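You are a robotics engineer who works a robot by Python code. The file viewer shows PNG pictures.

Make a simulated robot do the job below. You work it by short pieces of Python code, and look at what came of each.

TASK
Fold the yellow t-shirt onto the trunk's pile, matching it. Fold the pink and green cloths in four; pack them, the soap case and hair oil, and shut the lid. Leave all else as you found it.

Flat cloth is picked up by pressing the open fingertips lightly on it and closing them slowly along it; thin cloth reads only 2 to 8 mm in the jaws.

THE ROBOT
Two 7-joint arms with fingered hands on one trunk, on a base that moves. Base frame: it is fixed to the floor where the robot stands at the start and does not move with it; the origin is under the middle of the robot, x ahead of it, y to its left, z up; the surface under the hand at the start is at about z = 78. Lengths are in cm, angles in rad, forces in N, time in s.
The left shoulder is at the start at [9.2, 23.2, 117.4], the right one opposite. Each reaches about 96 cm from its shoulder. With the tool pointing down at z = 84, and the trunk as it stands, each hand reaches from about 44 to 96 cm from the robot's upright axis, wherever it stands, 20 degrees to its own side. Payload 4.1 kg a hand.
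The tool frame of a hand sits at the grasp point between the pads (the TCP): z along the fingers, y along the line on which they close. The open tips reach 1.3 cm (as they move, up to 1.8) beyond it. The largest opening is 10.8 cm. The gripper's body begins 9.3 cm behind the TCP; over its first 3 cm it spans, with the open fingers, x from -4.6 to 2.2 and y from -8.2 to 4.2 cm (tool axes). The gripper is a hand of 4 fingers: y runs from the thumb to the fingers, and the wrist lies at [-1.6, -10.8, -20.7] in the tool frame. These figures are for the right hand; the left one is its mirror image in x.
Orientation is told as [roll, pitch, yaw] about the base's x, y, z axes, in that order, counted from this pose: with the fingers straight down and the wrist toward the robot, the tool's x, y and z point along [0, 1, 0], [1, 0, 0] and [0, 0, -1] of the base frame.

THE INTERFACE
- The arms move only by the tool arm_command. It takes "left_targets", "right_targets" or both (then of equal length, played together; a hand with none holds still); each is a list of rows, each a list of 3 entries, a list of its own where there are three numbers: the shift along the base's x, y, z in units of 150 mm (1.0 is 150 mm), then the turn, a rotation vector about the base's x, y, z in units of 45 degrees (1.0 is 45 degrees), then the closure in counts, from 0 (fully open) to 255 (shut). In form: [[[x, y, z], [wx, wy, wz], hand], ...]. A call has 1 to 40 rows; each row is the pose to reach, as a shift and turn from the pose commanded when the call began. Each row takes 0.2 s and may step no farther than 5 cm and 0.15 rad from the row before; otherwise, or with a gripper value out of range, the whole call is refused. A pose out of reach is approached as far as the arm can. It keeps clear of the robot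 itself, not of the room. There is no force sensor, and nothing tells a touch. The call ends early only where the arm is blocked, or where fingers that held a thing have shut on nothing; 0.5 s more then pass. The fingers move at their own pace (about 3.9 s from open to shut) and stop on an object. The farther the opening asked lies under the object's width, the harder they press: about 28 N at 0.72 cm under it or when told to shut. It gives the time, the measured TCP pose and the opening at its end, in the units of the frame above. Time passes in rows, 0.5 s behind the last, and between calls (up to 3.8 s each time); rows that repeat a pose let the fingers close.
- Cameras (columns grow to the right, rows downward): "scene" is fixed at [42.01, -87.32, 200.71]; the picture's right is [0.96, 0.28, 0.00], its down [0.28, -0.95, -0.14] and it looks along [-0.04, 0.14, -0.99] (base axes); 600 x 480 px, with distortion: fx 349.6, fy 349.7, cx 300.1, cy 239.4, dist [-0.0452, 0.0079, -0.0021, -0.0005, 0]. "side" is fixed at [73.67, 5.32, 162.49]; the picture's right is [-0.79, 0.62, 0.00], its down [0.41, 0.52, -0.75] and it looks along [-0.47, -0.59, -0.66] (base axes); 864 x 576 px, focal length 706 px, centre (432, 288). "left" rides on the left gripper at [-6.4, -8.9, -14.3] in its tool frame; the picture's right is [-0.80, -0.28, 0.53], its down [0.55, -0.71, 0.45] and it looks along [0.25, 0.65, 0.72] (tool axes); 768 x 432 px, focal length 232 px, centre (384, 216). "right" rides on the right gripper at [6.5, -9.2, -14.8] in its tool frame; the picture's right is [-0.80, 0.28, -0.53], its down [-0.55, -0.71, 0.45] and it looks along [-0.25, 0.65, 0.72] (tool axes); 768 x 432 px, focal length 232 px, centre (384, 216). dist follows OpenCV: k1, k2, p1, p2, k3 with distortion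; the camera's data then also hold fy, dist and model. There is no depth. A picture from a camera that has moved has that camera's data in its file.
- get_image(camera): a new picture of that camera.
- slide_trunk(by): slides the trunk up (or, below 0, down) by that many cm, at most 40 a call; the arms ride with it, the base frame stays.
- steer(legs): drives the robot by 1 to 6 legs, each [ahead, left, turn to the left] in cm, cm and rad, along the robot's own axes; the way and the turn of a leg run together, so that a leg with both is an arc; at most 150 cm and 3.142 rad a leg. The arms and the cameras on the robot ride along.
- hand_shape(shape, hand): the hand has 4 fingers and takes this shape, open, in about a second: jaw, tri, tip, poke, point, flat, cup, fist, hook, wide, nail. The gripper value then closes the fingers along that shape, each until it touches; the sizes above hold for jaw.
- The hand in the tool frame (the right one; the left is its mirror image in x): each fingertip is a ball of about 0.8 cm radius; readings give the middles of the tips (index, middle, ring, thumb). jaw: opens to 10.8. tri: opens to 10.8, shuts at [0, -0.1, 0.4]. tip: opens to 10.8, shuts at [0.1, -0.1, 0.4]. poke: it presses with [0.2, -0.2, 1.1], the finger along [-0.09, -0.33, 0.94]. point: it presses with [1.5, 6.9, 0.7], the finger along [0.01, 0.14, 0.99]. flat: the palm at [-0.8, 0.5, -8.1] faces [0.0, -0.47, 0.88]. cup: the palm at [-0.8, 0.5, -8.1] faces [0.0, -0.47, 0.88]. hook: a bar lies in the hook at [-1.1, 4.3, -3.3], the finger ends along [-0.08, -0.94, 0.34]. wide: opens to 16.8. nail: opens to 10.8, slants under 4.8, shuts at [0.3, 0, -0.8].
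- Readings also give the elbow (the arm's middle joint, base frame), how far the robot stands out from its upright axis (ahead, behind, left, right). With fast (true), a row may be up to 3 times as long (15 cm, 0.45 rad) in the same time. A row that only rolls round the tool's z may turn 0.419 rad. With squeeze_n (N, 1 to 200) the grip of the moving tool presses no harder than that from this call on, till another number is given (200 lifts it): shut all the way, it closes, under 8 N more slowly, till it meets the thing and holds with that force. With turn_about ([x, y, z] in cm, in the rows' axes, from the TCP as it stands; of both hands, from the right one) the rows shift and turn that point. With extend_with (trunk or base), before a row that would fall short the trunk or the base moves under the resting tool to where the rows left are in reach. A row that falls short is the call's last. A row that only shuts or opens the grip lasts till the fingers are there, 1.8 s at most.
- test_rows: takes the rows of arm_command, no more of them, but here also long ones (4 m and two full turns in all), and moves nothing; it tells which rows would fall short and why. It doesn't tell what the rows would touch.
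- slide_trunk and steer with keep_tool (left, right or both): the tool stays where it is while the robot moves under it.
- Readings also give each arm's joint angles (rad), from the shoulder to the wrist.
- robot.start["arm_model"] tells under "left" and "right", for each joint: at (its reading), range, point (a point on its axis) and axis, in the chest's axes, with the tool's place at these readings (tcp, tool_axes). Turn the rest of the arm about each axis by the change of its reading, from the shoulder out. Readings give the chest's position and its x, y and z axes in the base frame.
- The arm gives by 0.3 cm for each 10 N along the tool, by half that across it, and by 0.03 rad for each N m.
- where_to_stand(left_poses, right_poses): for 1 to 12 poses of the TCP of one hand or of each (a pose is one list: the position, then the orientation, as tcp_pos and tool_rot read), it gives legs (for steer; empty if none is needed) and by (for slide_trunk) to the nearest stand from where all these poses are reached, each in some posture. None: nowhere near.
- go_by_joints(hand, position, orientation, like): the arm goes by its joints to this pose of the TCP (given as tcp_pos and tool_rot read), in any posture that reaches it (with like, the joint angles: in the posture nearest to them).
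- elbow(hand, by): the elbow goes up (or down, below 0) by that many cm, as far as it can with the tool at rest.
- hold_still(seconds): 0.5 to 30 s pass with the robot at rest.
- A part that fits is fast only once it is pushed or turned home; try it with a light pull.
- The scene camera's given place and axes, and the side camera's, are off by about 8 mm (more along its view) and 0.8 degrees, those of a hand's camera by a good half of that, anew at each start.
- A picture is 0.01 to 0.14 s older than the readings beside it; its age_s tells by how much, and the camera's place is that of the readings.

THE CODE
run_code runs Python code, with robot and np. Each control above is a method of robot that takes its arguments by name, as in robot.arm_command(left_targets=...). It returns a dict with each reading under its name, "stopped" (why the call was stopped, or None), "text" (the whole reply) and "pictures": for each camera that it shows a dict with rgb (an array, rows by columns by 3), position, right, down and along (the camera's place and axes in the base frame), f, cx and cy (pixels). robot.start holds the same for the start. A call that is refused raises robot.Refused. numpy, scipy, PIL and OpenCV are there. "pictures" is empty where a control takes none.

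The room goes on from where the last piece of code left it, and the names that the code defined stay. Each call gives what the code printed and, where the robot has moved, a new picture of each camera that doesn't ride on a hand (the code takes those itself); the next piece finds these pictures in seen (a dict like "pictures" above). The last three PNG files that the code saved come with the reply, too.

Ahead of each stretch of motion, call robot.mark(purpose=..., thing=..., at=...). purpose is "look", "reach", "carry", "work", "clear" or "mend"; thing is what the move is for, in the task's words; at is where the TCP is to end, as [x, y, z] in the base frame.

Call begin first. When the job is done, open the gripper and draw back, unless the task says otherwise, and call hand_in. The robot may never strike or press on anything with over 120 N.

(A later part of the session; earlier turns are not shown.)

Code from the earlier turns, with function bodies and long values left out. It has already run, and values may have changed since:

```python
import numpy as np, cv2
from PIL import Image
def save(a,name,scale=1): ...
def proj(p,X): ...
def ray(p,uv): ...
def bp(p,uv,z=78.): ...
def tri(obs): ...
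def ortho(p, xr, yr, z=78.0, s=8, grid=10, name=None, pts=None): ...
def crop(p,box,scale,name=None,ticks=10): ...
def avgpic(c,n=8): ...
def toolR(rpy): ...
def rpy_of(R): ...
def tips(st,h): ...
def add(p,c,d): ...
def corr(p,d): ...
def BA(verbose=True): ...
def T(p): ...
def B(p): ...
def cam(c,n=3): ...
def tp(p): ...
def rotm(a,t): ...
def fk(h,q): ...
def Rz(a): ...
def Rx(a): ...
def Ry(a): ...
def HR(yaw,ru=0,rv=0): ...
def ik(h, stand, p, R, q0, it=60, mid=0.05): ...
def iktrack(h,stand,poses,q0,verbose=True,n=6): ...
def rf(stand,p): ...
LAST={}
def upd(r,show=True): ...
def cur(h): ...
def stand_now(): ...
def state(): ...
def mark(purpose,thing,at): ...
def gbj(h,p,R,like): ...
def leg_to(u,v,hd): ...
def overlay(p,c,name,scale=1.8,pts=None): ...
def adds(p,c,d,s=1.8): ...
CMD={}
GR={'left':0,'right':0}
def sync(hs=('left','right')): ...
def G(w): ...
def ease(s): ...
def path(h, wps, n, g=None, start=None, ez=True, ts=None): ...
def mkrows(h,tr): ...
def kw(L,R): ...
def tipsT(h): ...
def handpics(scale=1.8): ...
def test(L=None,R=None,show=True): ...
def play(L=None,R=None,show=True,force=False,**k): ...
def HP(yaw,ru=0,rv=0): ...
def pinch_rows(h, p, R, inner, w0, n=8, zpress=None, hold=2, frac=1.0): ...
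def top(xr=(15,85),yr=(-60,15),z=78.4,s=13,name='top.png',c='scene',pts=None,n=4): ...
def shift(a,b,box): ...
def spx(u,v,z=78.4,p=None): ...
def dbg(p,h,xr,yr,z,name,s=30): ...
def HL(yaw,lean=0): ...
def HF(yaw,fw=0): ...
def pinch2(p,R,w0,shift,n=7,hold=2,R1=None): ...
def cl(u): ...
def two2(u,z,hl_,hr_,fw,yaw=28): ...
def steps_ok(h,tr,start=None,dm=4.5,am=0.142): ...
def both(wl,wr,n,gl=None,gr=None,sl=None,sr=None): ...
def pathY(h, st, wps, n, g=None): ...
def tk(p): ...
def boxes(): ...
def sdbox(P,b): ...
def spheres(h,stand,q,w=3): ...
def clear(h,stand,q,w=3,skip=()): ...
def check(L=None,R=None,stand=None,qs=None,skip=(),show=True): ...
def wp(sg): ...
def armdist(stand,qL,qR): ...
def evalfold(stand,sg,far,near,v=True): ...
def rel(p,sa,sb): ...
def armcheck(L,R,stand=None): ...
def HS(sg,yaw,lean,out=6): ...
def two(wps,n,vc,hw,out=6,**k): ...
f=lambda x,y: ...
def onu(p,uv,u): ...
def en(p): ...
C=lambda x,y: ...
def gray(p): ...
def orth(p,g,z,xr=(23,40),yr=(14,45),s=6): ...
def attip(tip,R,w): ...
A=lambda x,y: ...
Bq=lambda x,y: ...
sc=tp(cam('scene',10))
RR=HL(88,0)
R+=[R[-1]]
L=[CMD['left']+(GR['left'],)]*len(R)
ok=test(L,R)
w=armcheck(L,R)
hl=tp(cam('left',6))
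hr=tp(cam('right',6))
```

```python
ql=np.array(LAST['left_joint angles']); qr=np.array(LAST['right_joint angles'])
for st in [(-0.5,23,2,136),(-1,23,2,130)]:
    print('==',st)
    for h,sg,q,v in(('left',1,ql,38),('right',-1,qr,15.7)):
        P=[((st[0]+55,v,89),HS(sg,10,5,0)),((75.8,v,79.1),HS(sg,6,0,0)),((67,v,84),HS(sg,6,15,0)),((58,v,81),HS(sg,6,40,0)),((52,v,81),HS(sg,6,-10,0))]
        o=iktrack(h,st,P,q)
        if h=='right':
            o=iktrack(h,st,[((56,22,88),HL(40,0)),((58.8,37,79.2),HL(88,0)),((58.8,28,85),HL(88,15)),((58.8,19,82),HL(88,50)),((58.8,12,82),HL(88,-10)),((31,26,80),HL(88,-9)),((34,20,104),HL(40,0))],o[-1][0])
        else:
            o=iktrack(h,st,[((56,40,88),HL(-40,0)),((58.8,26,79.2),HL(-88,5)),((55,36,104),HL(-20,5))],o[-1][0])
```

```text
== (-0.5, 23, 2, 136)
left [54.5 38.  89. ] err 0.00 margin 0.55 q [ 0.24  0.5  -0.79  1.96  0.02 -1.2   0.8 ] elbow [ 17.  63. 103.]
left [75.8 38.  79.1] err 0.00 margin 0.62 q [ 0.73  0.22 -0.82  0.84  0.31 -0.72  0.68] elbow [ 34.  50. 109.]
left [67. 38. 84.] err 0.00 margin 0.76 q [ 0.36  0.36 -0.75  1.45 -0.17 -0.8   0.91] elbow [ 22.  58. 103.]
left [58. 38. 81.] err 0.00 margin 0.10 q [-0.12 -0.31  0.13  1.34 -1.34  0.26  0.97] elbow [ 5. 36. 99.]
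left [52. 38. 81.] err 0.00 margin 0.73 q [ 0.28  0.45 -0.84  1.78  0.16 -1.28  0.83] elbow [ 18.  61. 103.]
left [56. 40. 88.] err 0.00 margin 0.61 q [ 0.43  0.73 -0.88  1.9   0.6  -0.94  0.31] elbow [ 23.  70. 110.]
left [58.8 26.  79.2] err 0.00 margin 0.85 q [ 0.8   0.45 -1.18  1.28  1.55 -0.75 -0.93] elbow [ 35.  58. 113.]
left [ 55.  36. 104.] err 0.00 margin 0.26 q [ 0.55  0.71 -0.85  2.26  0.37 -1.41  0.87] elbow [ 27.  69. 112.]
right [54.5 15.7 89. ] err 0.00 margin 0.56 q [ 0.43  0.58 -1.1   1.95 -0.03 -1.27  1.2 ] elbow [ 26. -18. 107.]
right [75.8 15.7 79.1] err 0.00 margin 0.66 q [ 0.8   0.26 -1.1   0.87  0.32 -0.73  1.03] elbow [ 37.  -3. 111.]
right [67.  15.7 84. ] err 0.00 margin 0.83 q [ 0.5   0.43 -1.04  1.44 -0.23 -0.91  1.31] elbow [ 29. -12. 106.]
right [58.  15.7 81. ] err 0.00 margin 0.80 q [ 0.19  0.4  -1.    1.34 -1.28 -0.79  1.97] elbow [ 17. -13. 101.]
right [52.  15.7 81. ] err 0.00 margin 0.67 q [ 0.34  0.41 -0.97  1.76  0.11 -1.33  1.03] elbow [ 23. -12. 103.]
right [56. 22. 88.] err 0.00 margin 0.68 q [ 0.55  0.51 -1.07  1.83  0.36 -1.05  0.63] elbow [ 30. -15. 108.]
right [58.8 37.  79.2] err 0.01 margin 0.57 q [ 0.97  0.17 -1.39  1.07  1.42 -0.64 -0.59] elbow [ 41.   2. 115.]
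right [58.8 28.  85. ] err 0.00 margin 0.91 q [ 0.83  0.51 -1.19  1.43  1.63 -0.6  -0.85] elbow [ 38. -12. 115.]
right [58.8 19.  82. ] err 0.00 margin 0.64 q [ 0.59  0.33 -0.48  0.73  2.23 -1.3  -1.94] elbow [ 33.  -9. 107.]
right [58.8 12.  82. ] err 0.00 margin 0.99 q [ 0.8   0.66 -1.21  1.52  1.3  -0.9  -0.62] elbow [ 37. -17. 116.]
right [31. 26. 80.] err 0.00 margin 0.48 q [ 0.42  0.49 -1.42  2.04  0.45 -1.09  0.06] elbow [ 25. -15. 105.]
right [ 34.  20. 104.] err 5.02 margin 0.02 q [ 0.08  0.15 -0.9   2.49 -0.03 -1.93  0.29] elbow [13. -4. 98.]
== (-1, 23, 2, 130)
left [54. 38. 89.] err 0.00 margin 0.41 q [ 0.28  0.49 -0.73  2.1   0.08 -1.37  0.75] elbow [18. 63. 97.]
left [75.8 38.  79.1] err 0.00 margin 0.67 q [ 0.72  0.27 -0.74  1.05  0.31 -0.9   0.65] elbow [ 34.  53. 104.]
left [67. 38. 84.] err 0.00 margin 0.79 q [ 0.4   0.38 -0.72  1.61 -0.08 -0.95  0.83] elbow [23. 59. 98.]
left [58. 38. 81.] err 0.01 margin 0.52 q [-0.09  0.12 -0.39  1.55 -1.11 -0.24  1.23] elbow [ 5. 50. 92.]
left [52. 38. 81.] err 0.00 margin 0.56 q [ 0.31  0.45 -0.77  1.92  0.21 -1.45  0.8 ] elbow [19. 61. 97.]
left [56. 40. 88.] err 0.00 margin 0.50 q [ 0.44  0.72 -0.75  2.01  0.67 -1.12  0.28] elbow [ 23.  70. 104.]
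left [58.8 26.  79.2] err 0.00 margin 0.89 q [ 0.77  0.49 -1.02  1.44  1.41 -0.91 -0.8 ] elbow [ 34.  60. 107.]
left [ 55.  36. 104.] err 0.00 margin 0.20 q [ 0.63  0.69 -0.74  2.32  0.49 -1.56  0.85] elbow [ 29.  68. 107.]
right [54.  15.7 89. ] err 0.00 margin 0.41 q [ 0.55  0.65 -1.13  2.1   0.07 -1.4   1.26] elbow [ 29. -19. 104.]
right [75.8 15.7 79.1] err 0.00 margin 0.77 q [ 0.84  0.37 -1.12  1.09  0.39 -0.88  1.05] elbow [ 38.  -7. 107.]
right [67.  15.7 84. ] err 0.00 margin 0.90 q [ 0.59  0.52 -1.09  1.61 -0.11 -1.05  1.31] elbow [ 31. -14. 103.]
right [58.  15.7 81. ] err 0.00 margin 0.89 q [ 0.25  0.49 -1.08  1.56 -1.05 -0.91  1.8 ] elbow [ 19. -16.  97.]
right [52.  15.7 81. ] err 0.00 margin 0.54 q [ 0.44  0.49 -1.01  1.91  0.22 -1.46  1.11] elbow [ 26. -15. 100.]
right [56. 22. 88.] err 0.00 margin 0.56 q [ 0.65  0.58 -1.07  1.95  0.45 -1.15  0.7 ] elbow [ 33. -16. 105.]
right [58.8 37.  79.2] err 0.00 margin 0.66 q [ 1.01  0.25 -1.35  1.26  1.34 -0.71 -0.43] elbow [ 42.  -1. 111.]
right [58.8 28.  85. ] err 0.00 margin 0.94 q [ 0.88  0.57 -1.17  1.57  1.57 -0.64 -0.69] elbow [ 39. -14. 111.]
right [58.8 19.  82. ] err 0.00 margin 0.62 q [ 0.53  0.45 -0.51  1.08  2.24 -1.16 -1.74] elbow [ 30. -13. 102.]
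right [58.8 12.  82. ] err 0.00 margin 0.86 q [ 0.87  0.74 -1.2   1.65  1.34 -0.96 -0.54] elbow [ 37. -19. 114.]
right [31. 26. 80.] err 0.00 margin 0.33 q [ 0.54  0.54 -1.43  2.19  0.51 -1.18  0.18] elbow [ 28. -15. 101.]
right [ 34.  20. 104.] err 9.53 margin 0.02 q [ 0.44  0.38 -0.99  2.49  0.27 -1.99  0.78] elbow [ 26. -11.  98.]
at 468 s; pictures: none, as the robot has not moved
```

```python
print(LAST['time'],stand_now(),CMD['left'][0],CMD['right'][0])
mark('clear','pink cloth',(40,14,89))
L,R=both([((24.2,25.9,83),HL(-6,12)),((28,32,88),HL(-8,8)),((38,36.5,89),HL(-8,4))],
         [((34.7,22.6,84),HL(88,0)),((36.5,18,88),HL(55,2)),((39,14,89),HL(8,4))],15,gl=lambda x:G(3.6*np.clip(x*2-.4,0,1)),gr=lambda x:G(5.5-1.9*np.clip(x*2-.6,0,1)))
ok=test(L,R); c=check(L,R); w=armcheck(L,R)
if ok and w[0]>1:
    play(L,R)
    hl,hr=handpics(); 
    sc=tp(cam('scene',8)); crop(en(sc),(320,0,390,55),14,'c.png',10)
```

```text
468.0 (np.float64(-19.549203847221143), np.float64(20.94424572382099), np.float64(1.9565061130012769), 136.12) [24.35 25.7  79.45] [34.6 22.6 80.3]
TEST: every row is in reach
 check left (7.3, 'palm', 'table', 0) min|q6| 1.00 end q [ 0.27  0.46 -0.75  1.89  0.05 -1.21  0.78] elb [ -1.  60. 103.] err 0.0
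 check right (9.0, 'palm', 'table', 0) min|q6| 0.11 end q [ 0.58  0.6  -1.19  1.86  0.06 -1.25  1.32] elb [ 12. -19. 110.] err 0.0
 arms (3.9, 'finger', 'finger', 0)
t 473.2 stopped None stand [-19.55  20.94   1.96 136.04]
  left [38.05 36.48 88.93] rpy [-0.  -4.2 -8.2] w 3.59 q [ 0.27  0.45 -0.74  1.9   0.04 -1.21  0.77] elb [ -1.  60. 103.]
  right [39.05 14.01 88.98] rpy [-0.1 -4.   8. ] w 3.72 q [ 0.6   0.62 -1.21  1.87  0.07 -1.25  1.34] elb [ 12. -20. 110.]
   left meas-cmd [ 0.05 -0.02 -0.07] tips [[-0.89, 2.62, 0.4], [1.07, 2.63, 0.42], [2.8, 2.61, -0.01], [0.15, -2.57, 0.37]]
   right meas-cmd [ 0.05  0.01 -0.02] tips [[0.88, 2.56, 0.4], [-1.0, 2.6, 0.34], [-2.85, 2.63, 0.08], [-0.23, -2.62, 0.28]]
at 473 s; pictures: scene, side, hl.png, hr.png, c.png
```

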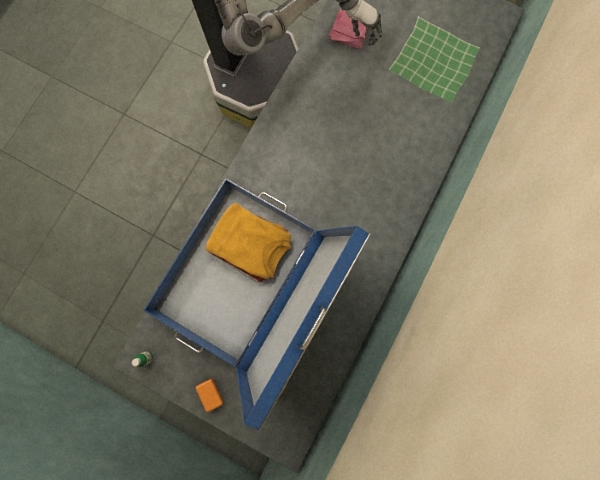

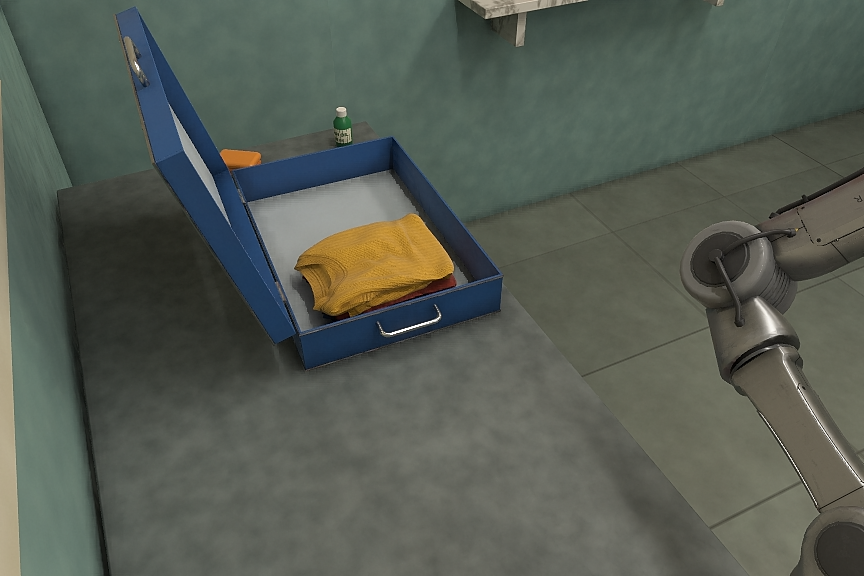

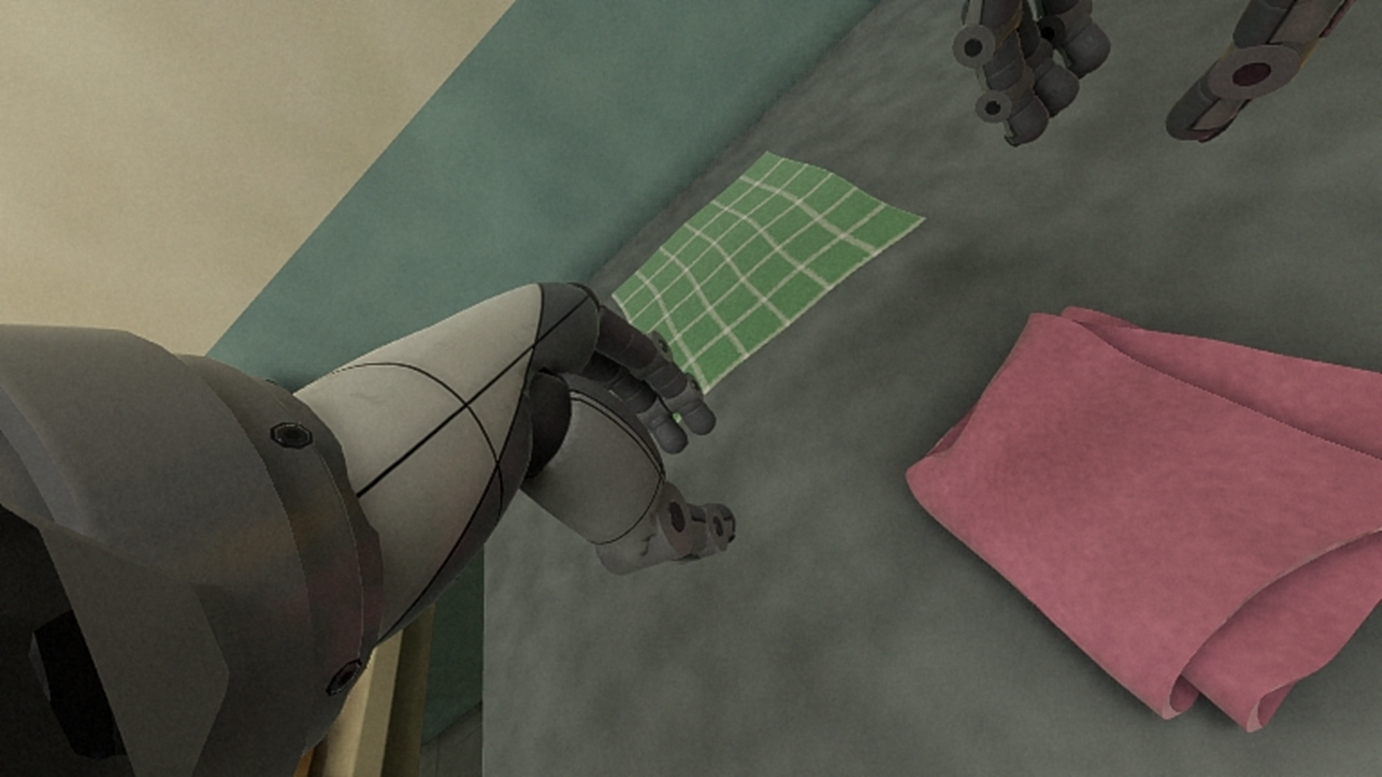

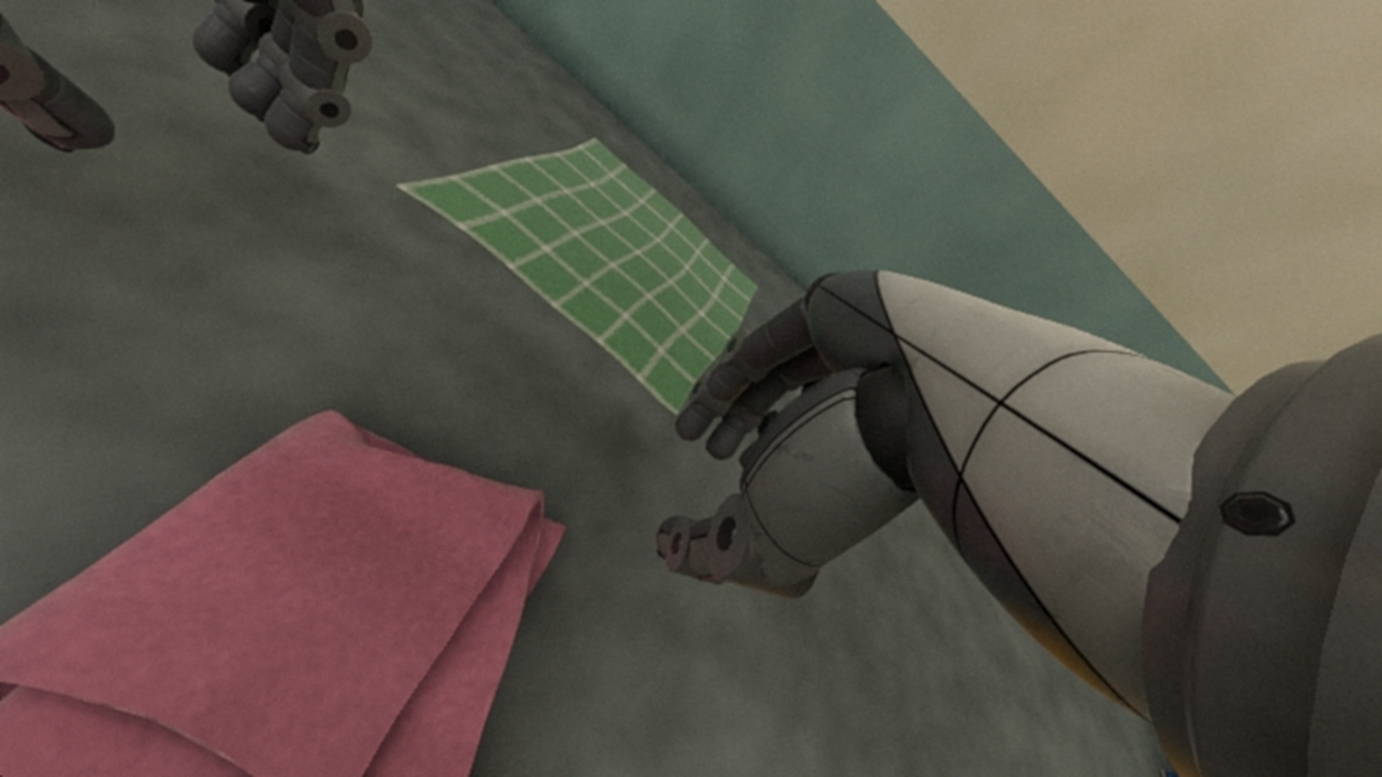

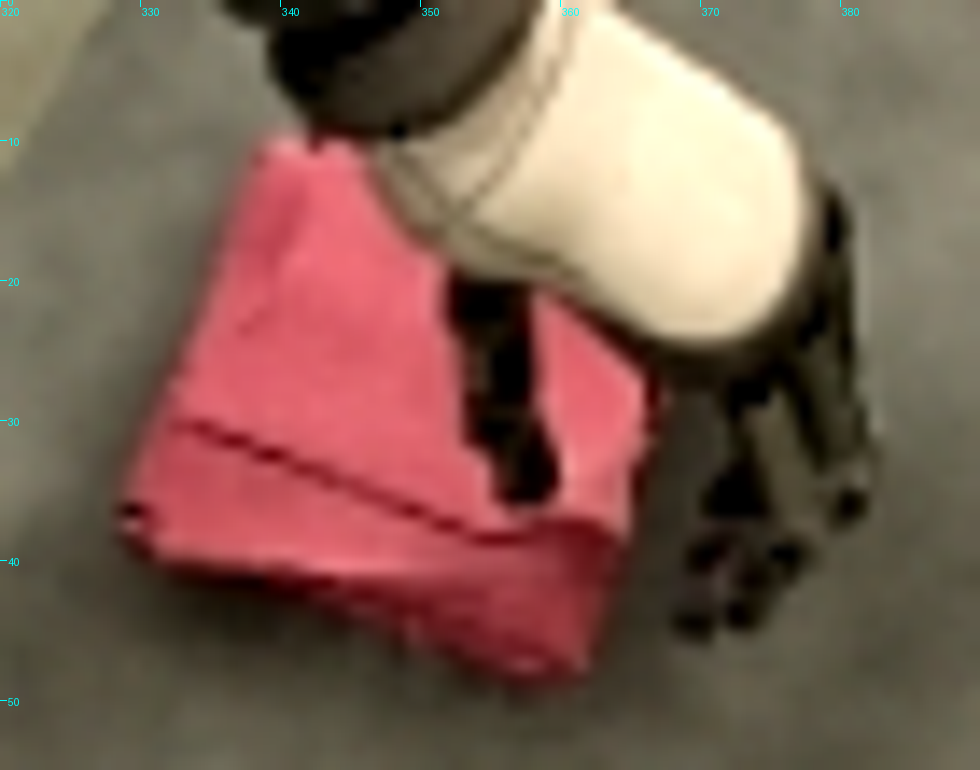

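```python
mark('reach','green cloth',(75.6,15.7,79))
upd(robot.steer(legs=[leg_to(-0.5,22,2)])); sync()
hl0,hr0=handpics()
RL=HS(1,5,0,0); RR=HS(-1,5,0,0)
L,R=both([((70,37.3,86),HL(-6,1)),((75.2,37.5,81.8),RL)],[((70,15.4,86),HL(6,1)),((75.2,15.7,81.8),RR)],9,gl=G(3.4),gr=G(3.4))
ok=test(L,R); c=check(L,R); w=armcheck(L,R)
if ok and w[0]>1: play(L,R)
hl,hr=handpics()
dbg(hl,'left',(68,84),(29,45),78.1,'a.png',36); dbg(hr,'right',(68,84),(8,24),78.1,'b.png',36)
Image.fromarray(np.concatenate([np.array(Image.open('a.png')),np.array(Image.open('b.png'))],1)).save('c.png')
ortho(hl0,(48,84),(9,45),78.1,18,2,'a.png'); ortho(hr0,(48,84),(9,45),78.1,18,2,'b.png')
Image.fromarray(np.concatenate([np.array(Image.open('a.png')),np.array(Image.open('b.png'))],1)).save('d.png')
Image.open('c.png').save('e.png'); save(hl['rgb'],'hl.png',1.8)
```

```text
t 475.6 stopped None stand [ -0.51  22.04   1.84 136.04]
  left [56.98 37.59 89.03] rpy [ 0.  -4.2 -8.1] w 3.59 q [ 0.27  0.45 -0.74  1.9   0.04 -1.21  0.77] elb [ 18.  61. 103.]
  right [58.02 15.12 89.03] rpy [ 0. -4.  8.] w 3.72 q [ 0.6   0.62 -1.21  1.88  0.07 -1.25  1.34] elb [ 31. -18. 110.]
TEST: every row is in reach
 check left (8.9, 'finger', 'wall', 8) min|q6| 0.84 end q [ 0.68  0.25 -0.75  0.99  0.27 -0.84  0.67] elb [ 33.  51. 109.] err 0.0
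 check right (8.9, 'finger', 'wall', 8) min|q6| 0.81 end q [ 0.84  0.33 -1.22  1.01  0.36 -0.81  1.16] elb [ 39.  -6. 113.] err 0.0
 arms (5.7, 'cam', 'cam', 7)
t 478.0 stopped None stand [ -0.52  22.04   1.84 136.  ]
  left [75.24 37.5  81.76] rpy [-0.1 -0.3 -5.2] w 3.53 q [ 0.68  0.24 -0.72  1.    0.25 -0.84  0.66] elb [ 32.  51. 108.]
  right [75.24 15.72 81.78] rpy [0.  0.1 4.8] w 3.28 q [ 0.83  0.34 -1.19  1.04  0.35 -0.84  1.15] elb [ 38.  -6. 112.]
   left meas-cmd [ 0.04  0.   -0.04] tips [[-0.93, 2.46, 0.38], [1.07, 2.49, 0.38], [2.77, 2.51, 0.01], [0.15, -2.47, 0.34]]
   right meas-cmd [ 0.04  0.02 -0.02] tips [[0.9, 2.4, 0.41], [-0.99, 2.51, 0.37], [-2.83, 2.51, -0.1], [-0.16, -2.49, 0.3]]
at 478 s; pictures: scene, side, d.png, e.png, hl.png
```

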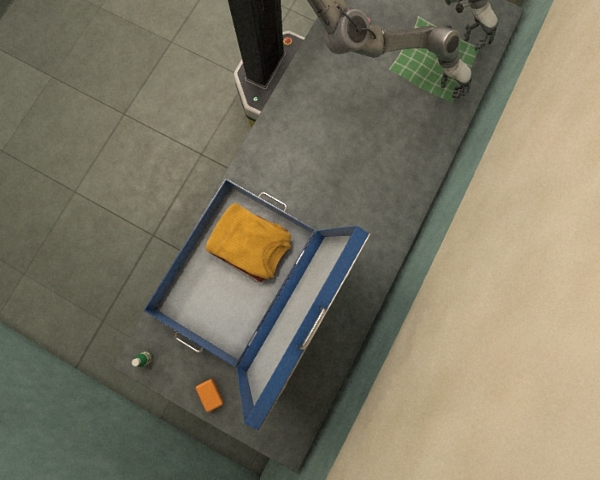

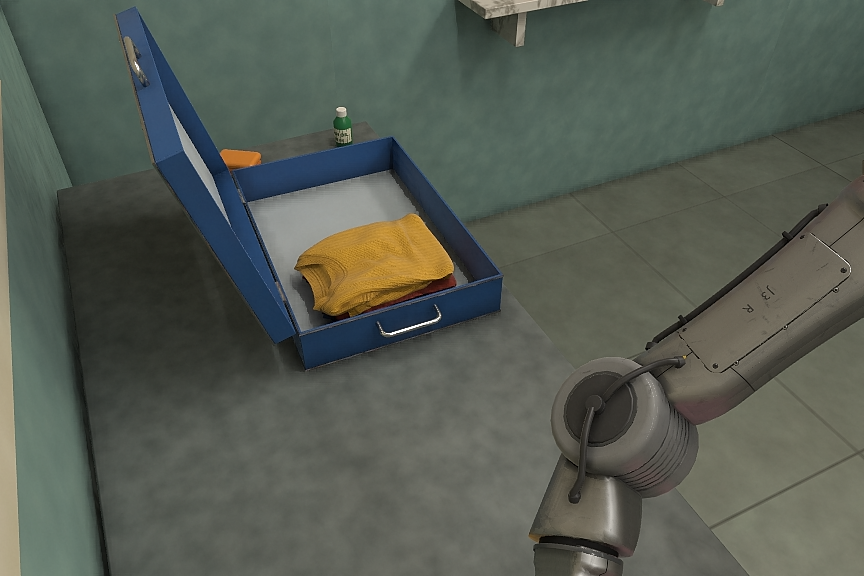

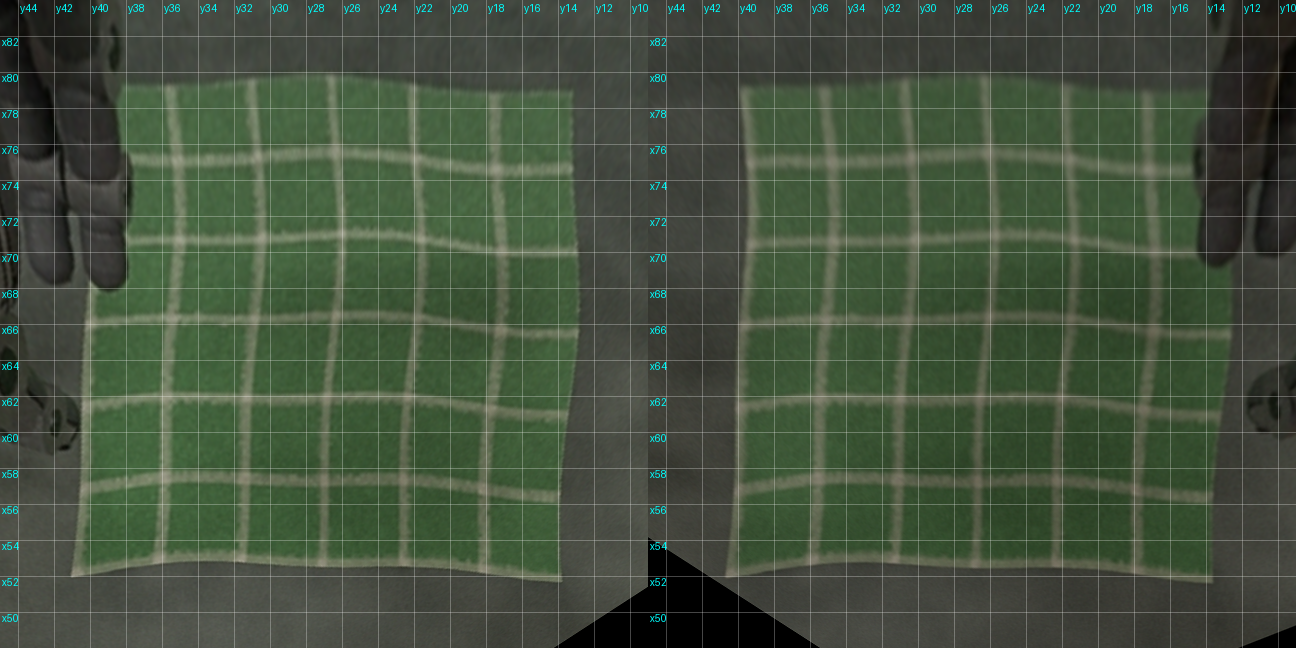

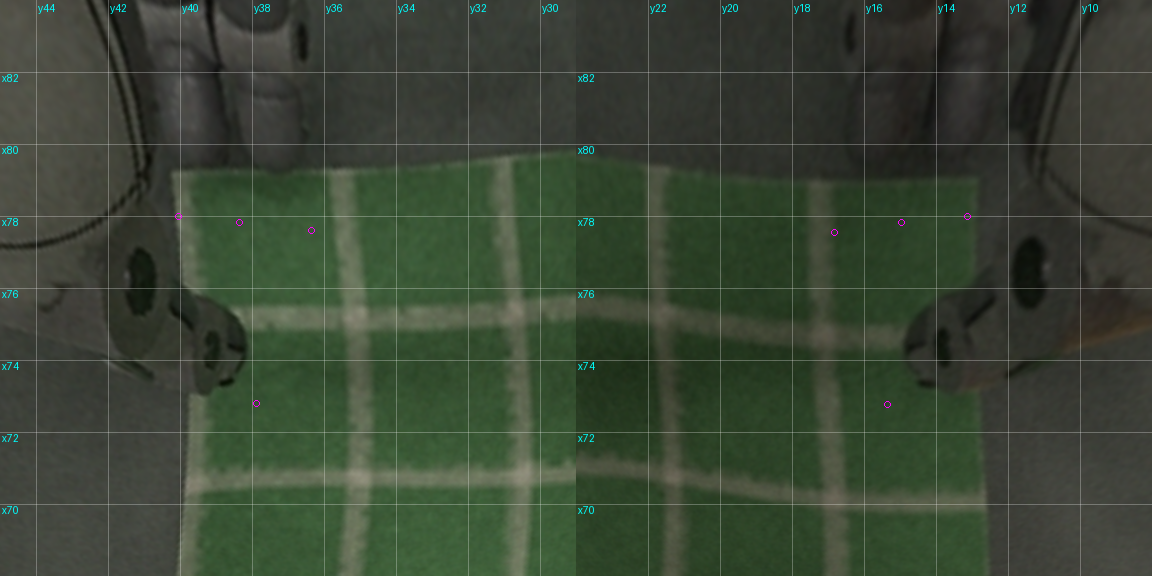

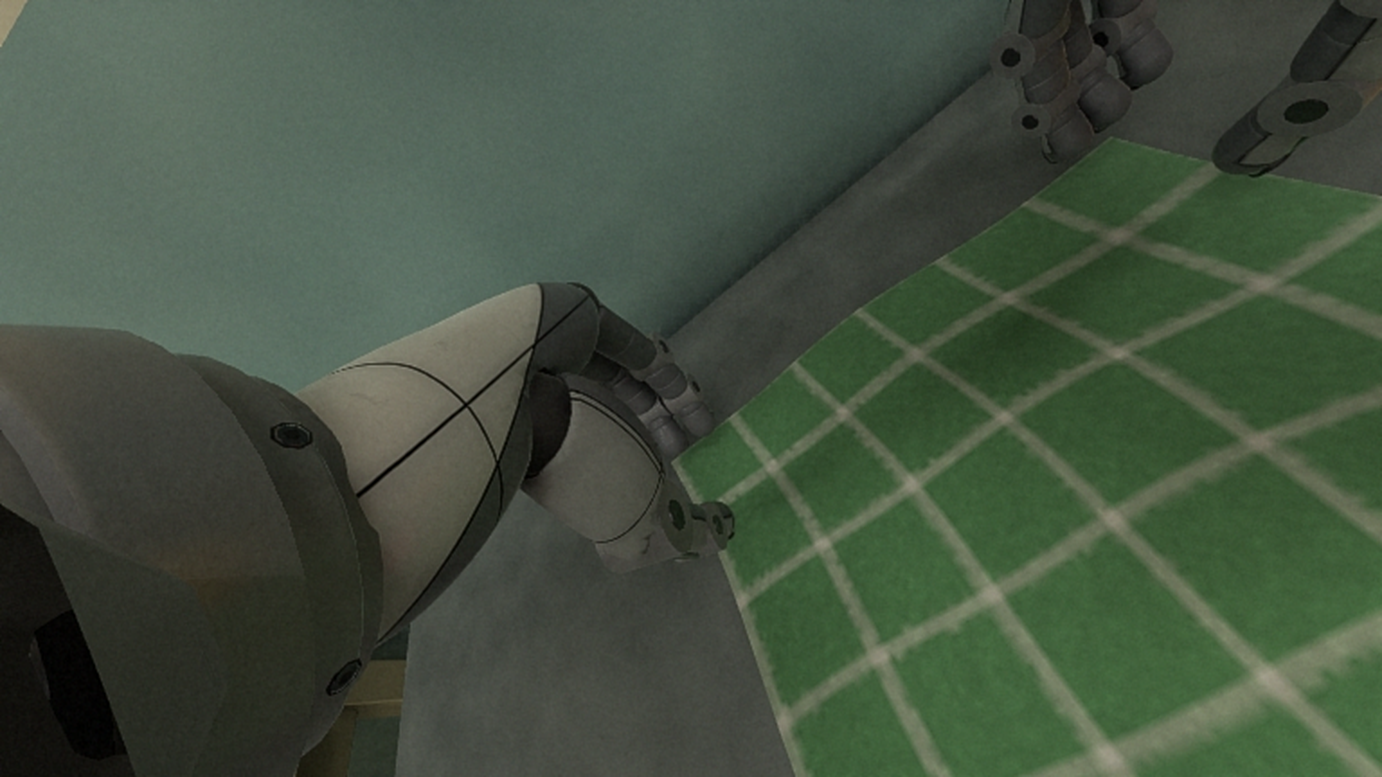

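```python
pL=np.array((75.9,37.6,78.98)); pR=np.array((75.65,15.45,78.9))
L,R=both([(pL+[-.1,0,1.3],RL),(pL,RL)],[(pR+[-.1,0,1.3],RR),(pR,RR)],5,gl=G(3.4),gr=G(3.4))
L+=pinch2(pL,RL,3.4,-1.7,n=10); R+=pinch2(pR,RR,3.4,-1.7,n=10)
r=play(L,R,squeeze_n=16)
hl,hr=handpics()
```

```text
t 482.5 stopped None stand [ -0.52  22.04   1.84 136.05]
  left [74.36 37.61 79.26] rpy [-0.3 -0.6 -5.2] w 0.42 q [ 0.66  0.22 -0.73  0.94  0.22 -0.77  0.67] elb [ 32.  50. 108.]
  right [74.14 15.4  79.24] rpy [ 0.1 -0.3  4.9] w 0.71 q [ 0.81  0.33 -1.22  0.99  0.3  -0.78  1.19] elb [ 37.  -6. 111.]
   left meas-cmd [ 0.15 -0.14  0.28] tips [[-0.81, 0.89, 0.41], [0.99, 0.49, 0.16], [2.69, 0.51, -0.03], [-0.33, 0.19, -0.07]]
   right meas-cmd [0.19 0.1  0.34] tips [[0.93, 1.15, 0.43], [-1.05, 1.0, 0.37], [-2.75, 0.64, -0.02], [0.22, -0.17, 0.03]]
at 482 s; pictures: scene, side, hl.png, hr.png
```

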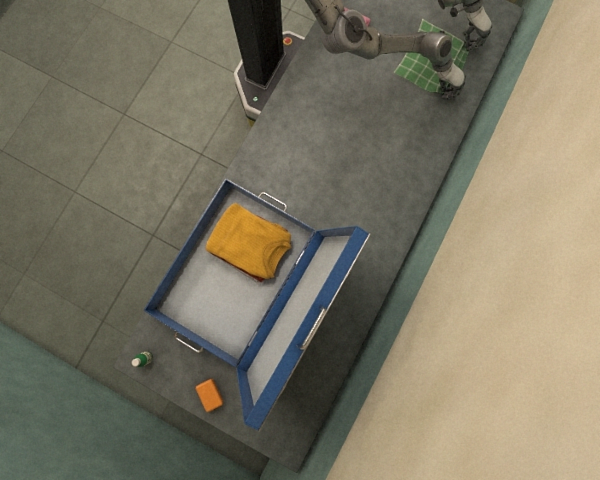

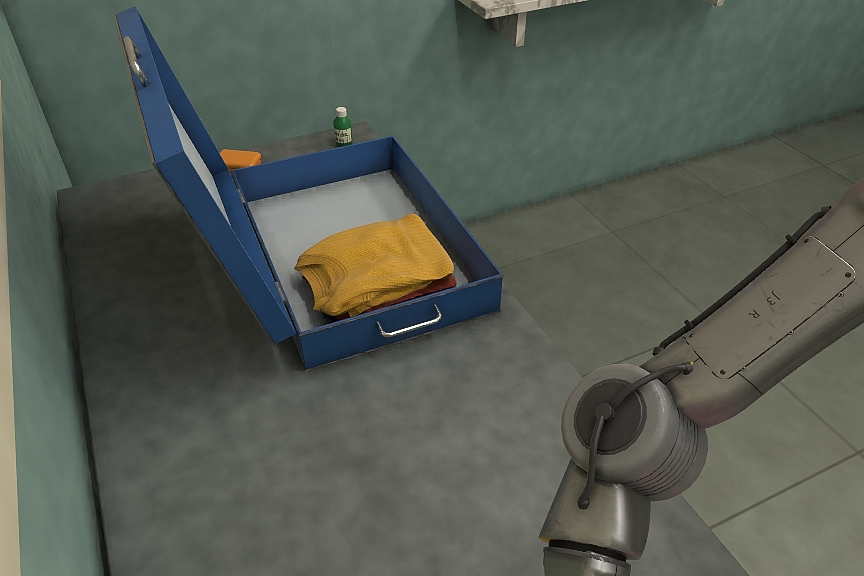

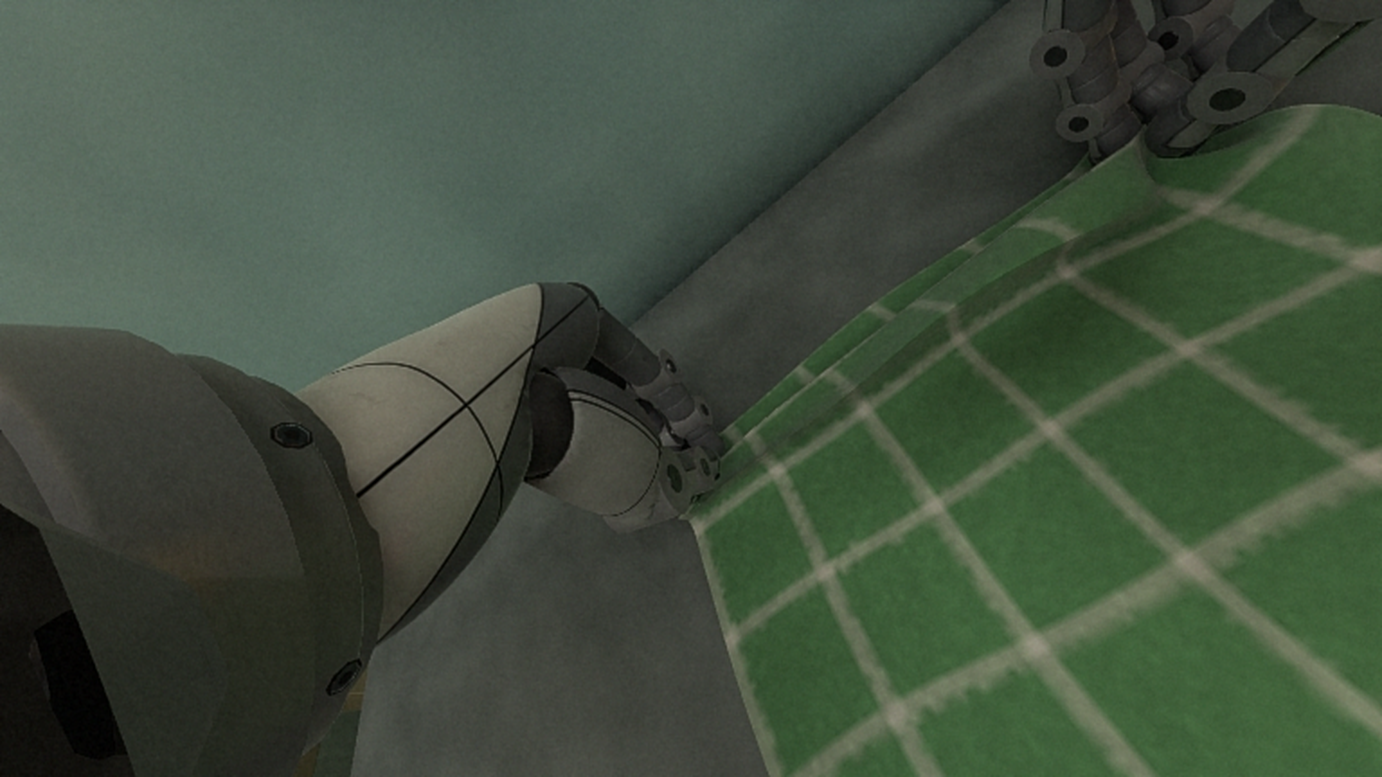

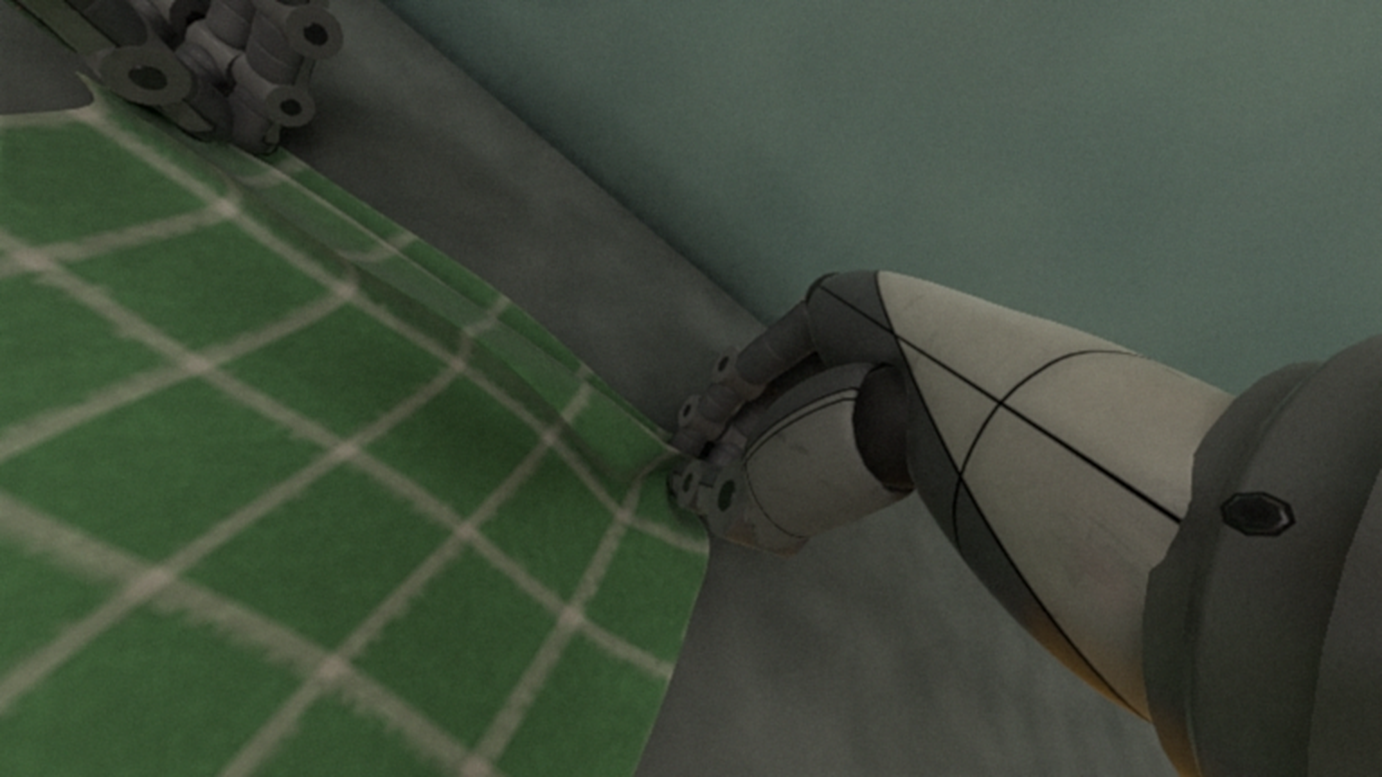

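```python
mark('work','green cloth: fold the far edge to the near edge',(57,15,80.4))
L,R=both([((74.2,37.55,81),HL(-5,2)),((73.2,37.4,83.3),HL(-5,6))],[((74,15.5,81),HL(5,2)),((73,15.5,83.3),HL(5,6))],5)
play(L,R)
hl,hr=handpics()
sc=tp(cam('scene',8)); ortho(sc,(48,84),(7,45),78.1,18,2,'a.png')
```

```text
t 484.0 stopped stopped in row 5 (left hand): the held thing left the tool; the commanded pose is now the measured one stand [ -0.52  22.04   1.84 136.05]
  left [73.29 37.46 83.27] rpy [ 0.1 -6.1 -5.1] w 0.0 q [ 0.57  0.28 -0.72  1.19  0.1  -0.84  0.75] elb [ 29.  53. 106.]
  right [73.04 15.51 83.25] rpy [ 0.  -6.   4.8] w 0.63 q [ 0.75  0.41 -1.18  1.22  0.13 -0.88  1.28] elb [ 36. -10. 111.]
   left meas-cmd [ 0.09  0.06 -0.03] tips [[-0.95, 0.64, 0.5], [0.95, 0.43, 0.41], [2.67, 0.36, -0.01], [-0.16, -0.39, 0.21]]
   right meas-cmd [ 0.04  0.01 -0.05] tips [[0.97, 1.09, 0.35], [-1.03, 0.89, 0.29], [-2.69, 0.64, 0.02], [0.22, -0.17, 0.03]]
time: 484.0
left_tcp_pos: [79.8, 20.15, 83.27]
left_tool_rot: [0.002, -0.106, -0.314]
left_width: 0.0
left_shape: jaw
left_fingertips: [[-0.95, 0.64, 0.5], [0.95, 0.43, 0.41], [2.67, 0.36, -0.01], [-0.16, -0.39, 0.21]]
left_joint angles: [0.571, 0.284, -0.717, 1.194, 0.096, -0.845, 0.752]
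left_elbow: [40.2, 45.6, 106.1]
right_tcp_pos: [74.66, -1.19, 83.25]
right_tool_rot: [0.0, -0.105, -0.141]
right_width: 0.63
right_shape: jaw
right_fingertips: [[0.97, 1.09, 0.35], [-1.03, 0.89, 0.29], [-2.69,
at 484 s; pictures: scene, side, hl.png, hr.png, a.png
```

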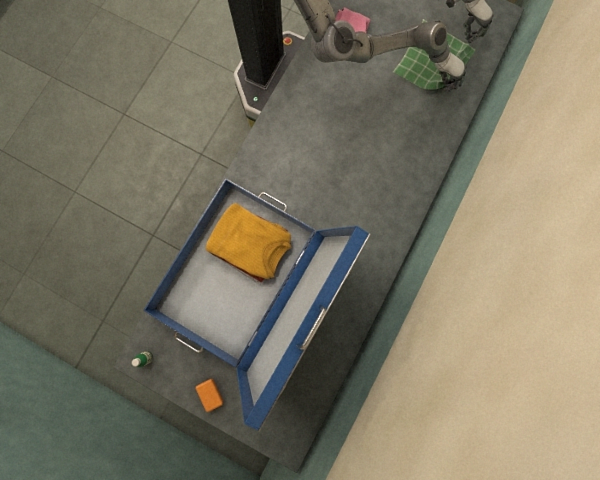

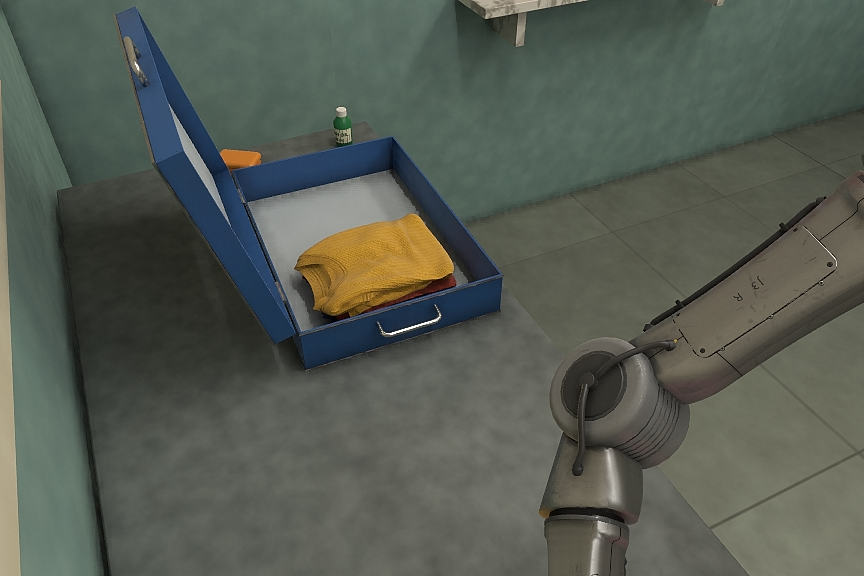

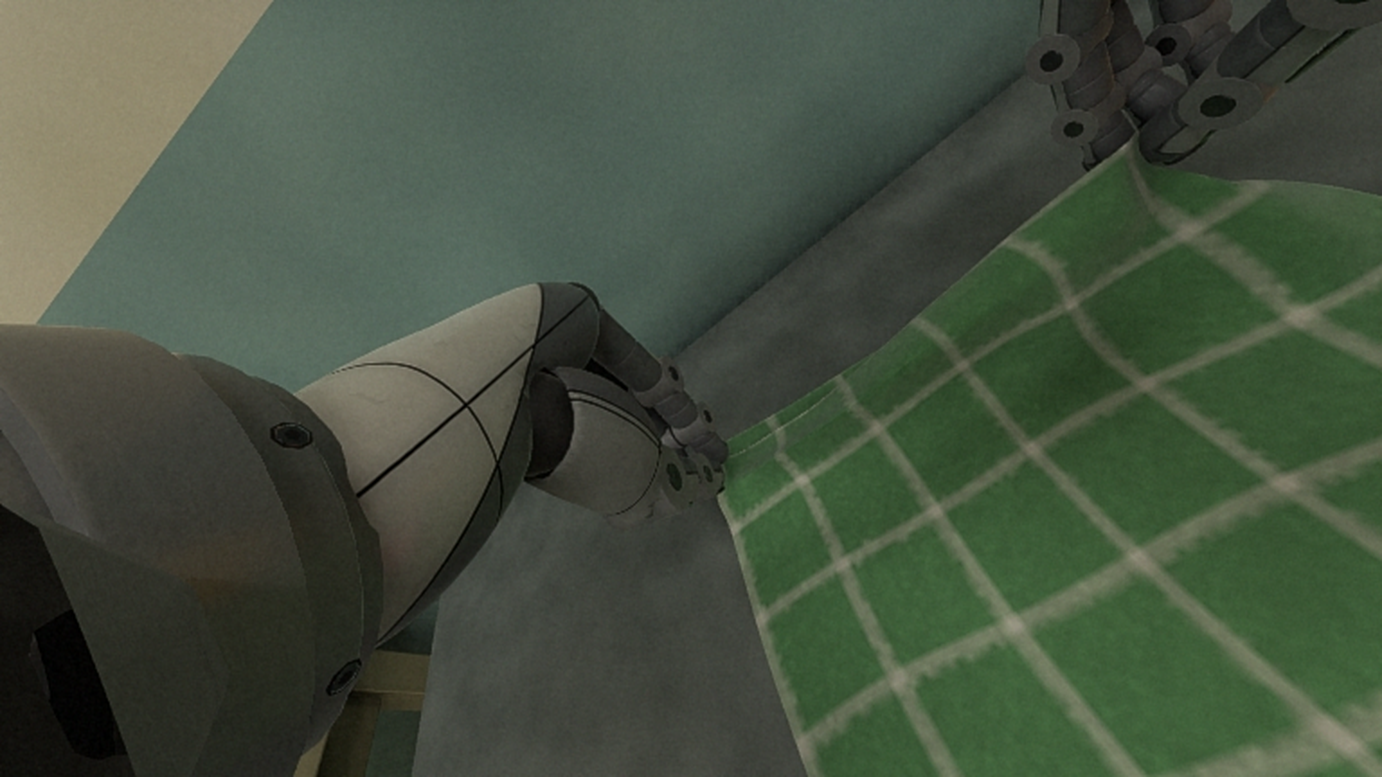

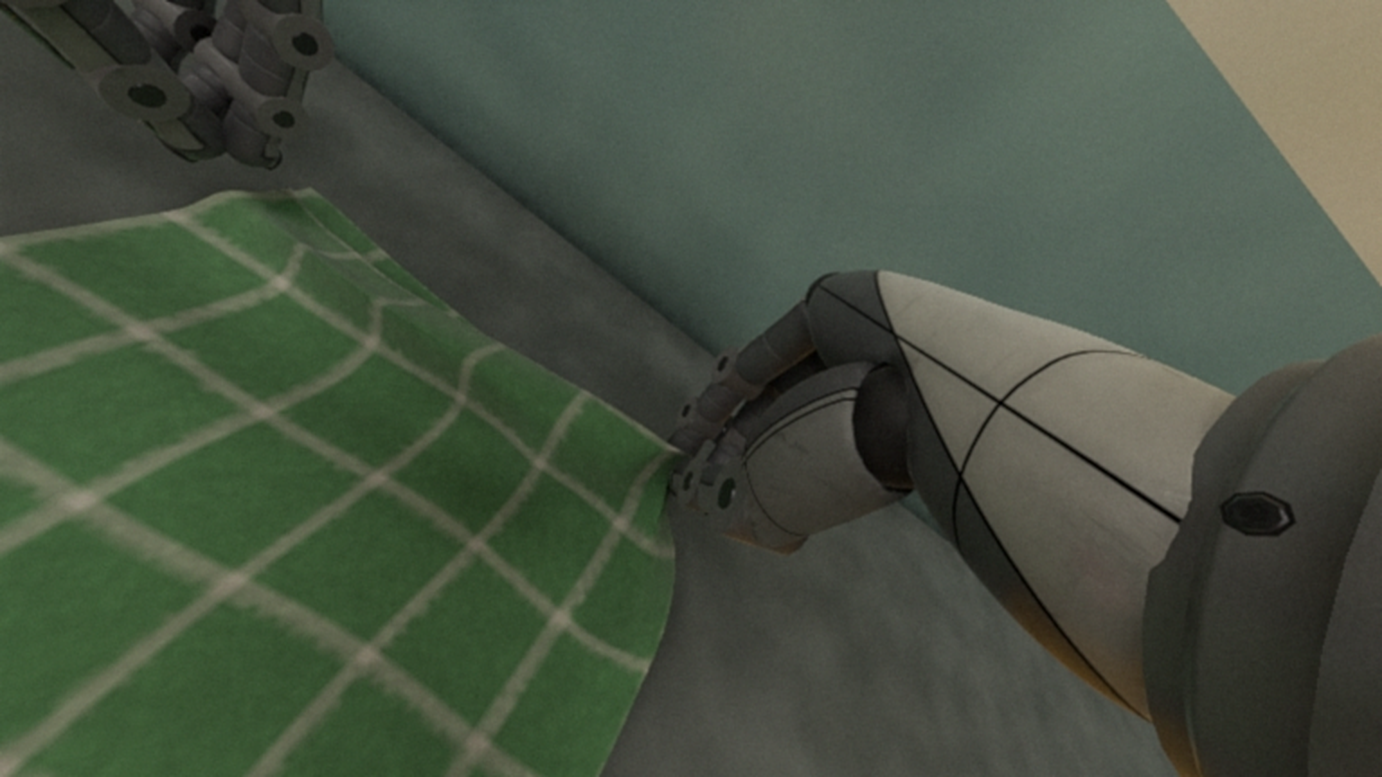

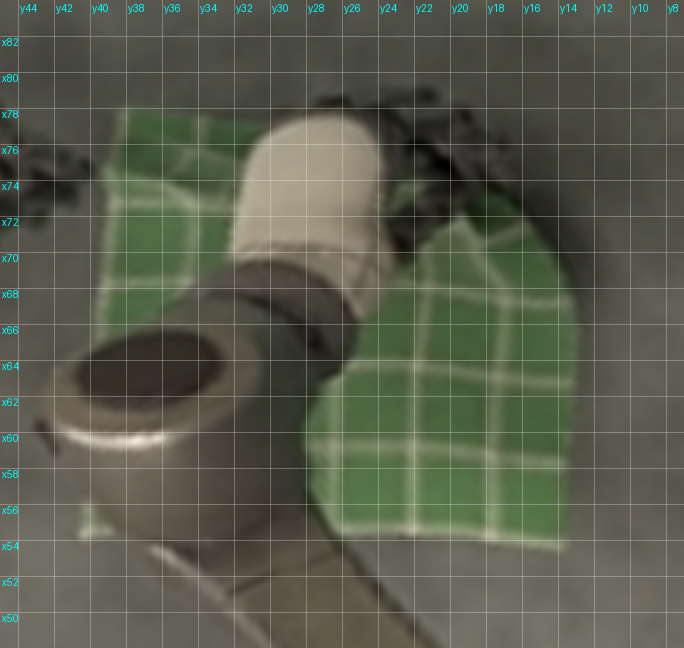

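```python
sync()
hl=tp(cam('left',8)); hr=tp(cam('right',8)); sc=tp(cam('scene',12))
crop(en(hr),(70,80,290,250),6,'a.png',20); crop(en(hl),(390,190,530,330),7,'b.png',20); crop(en(sc),(430,20,490,100),12,'c.png',10)
```

```text
at 484 s; pictures: a.png, b.png, c.png
```

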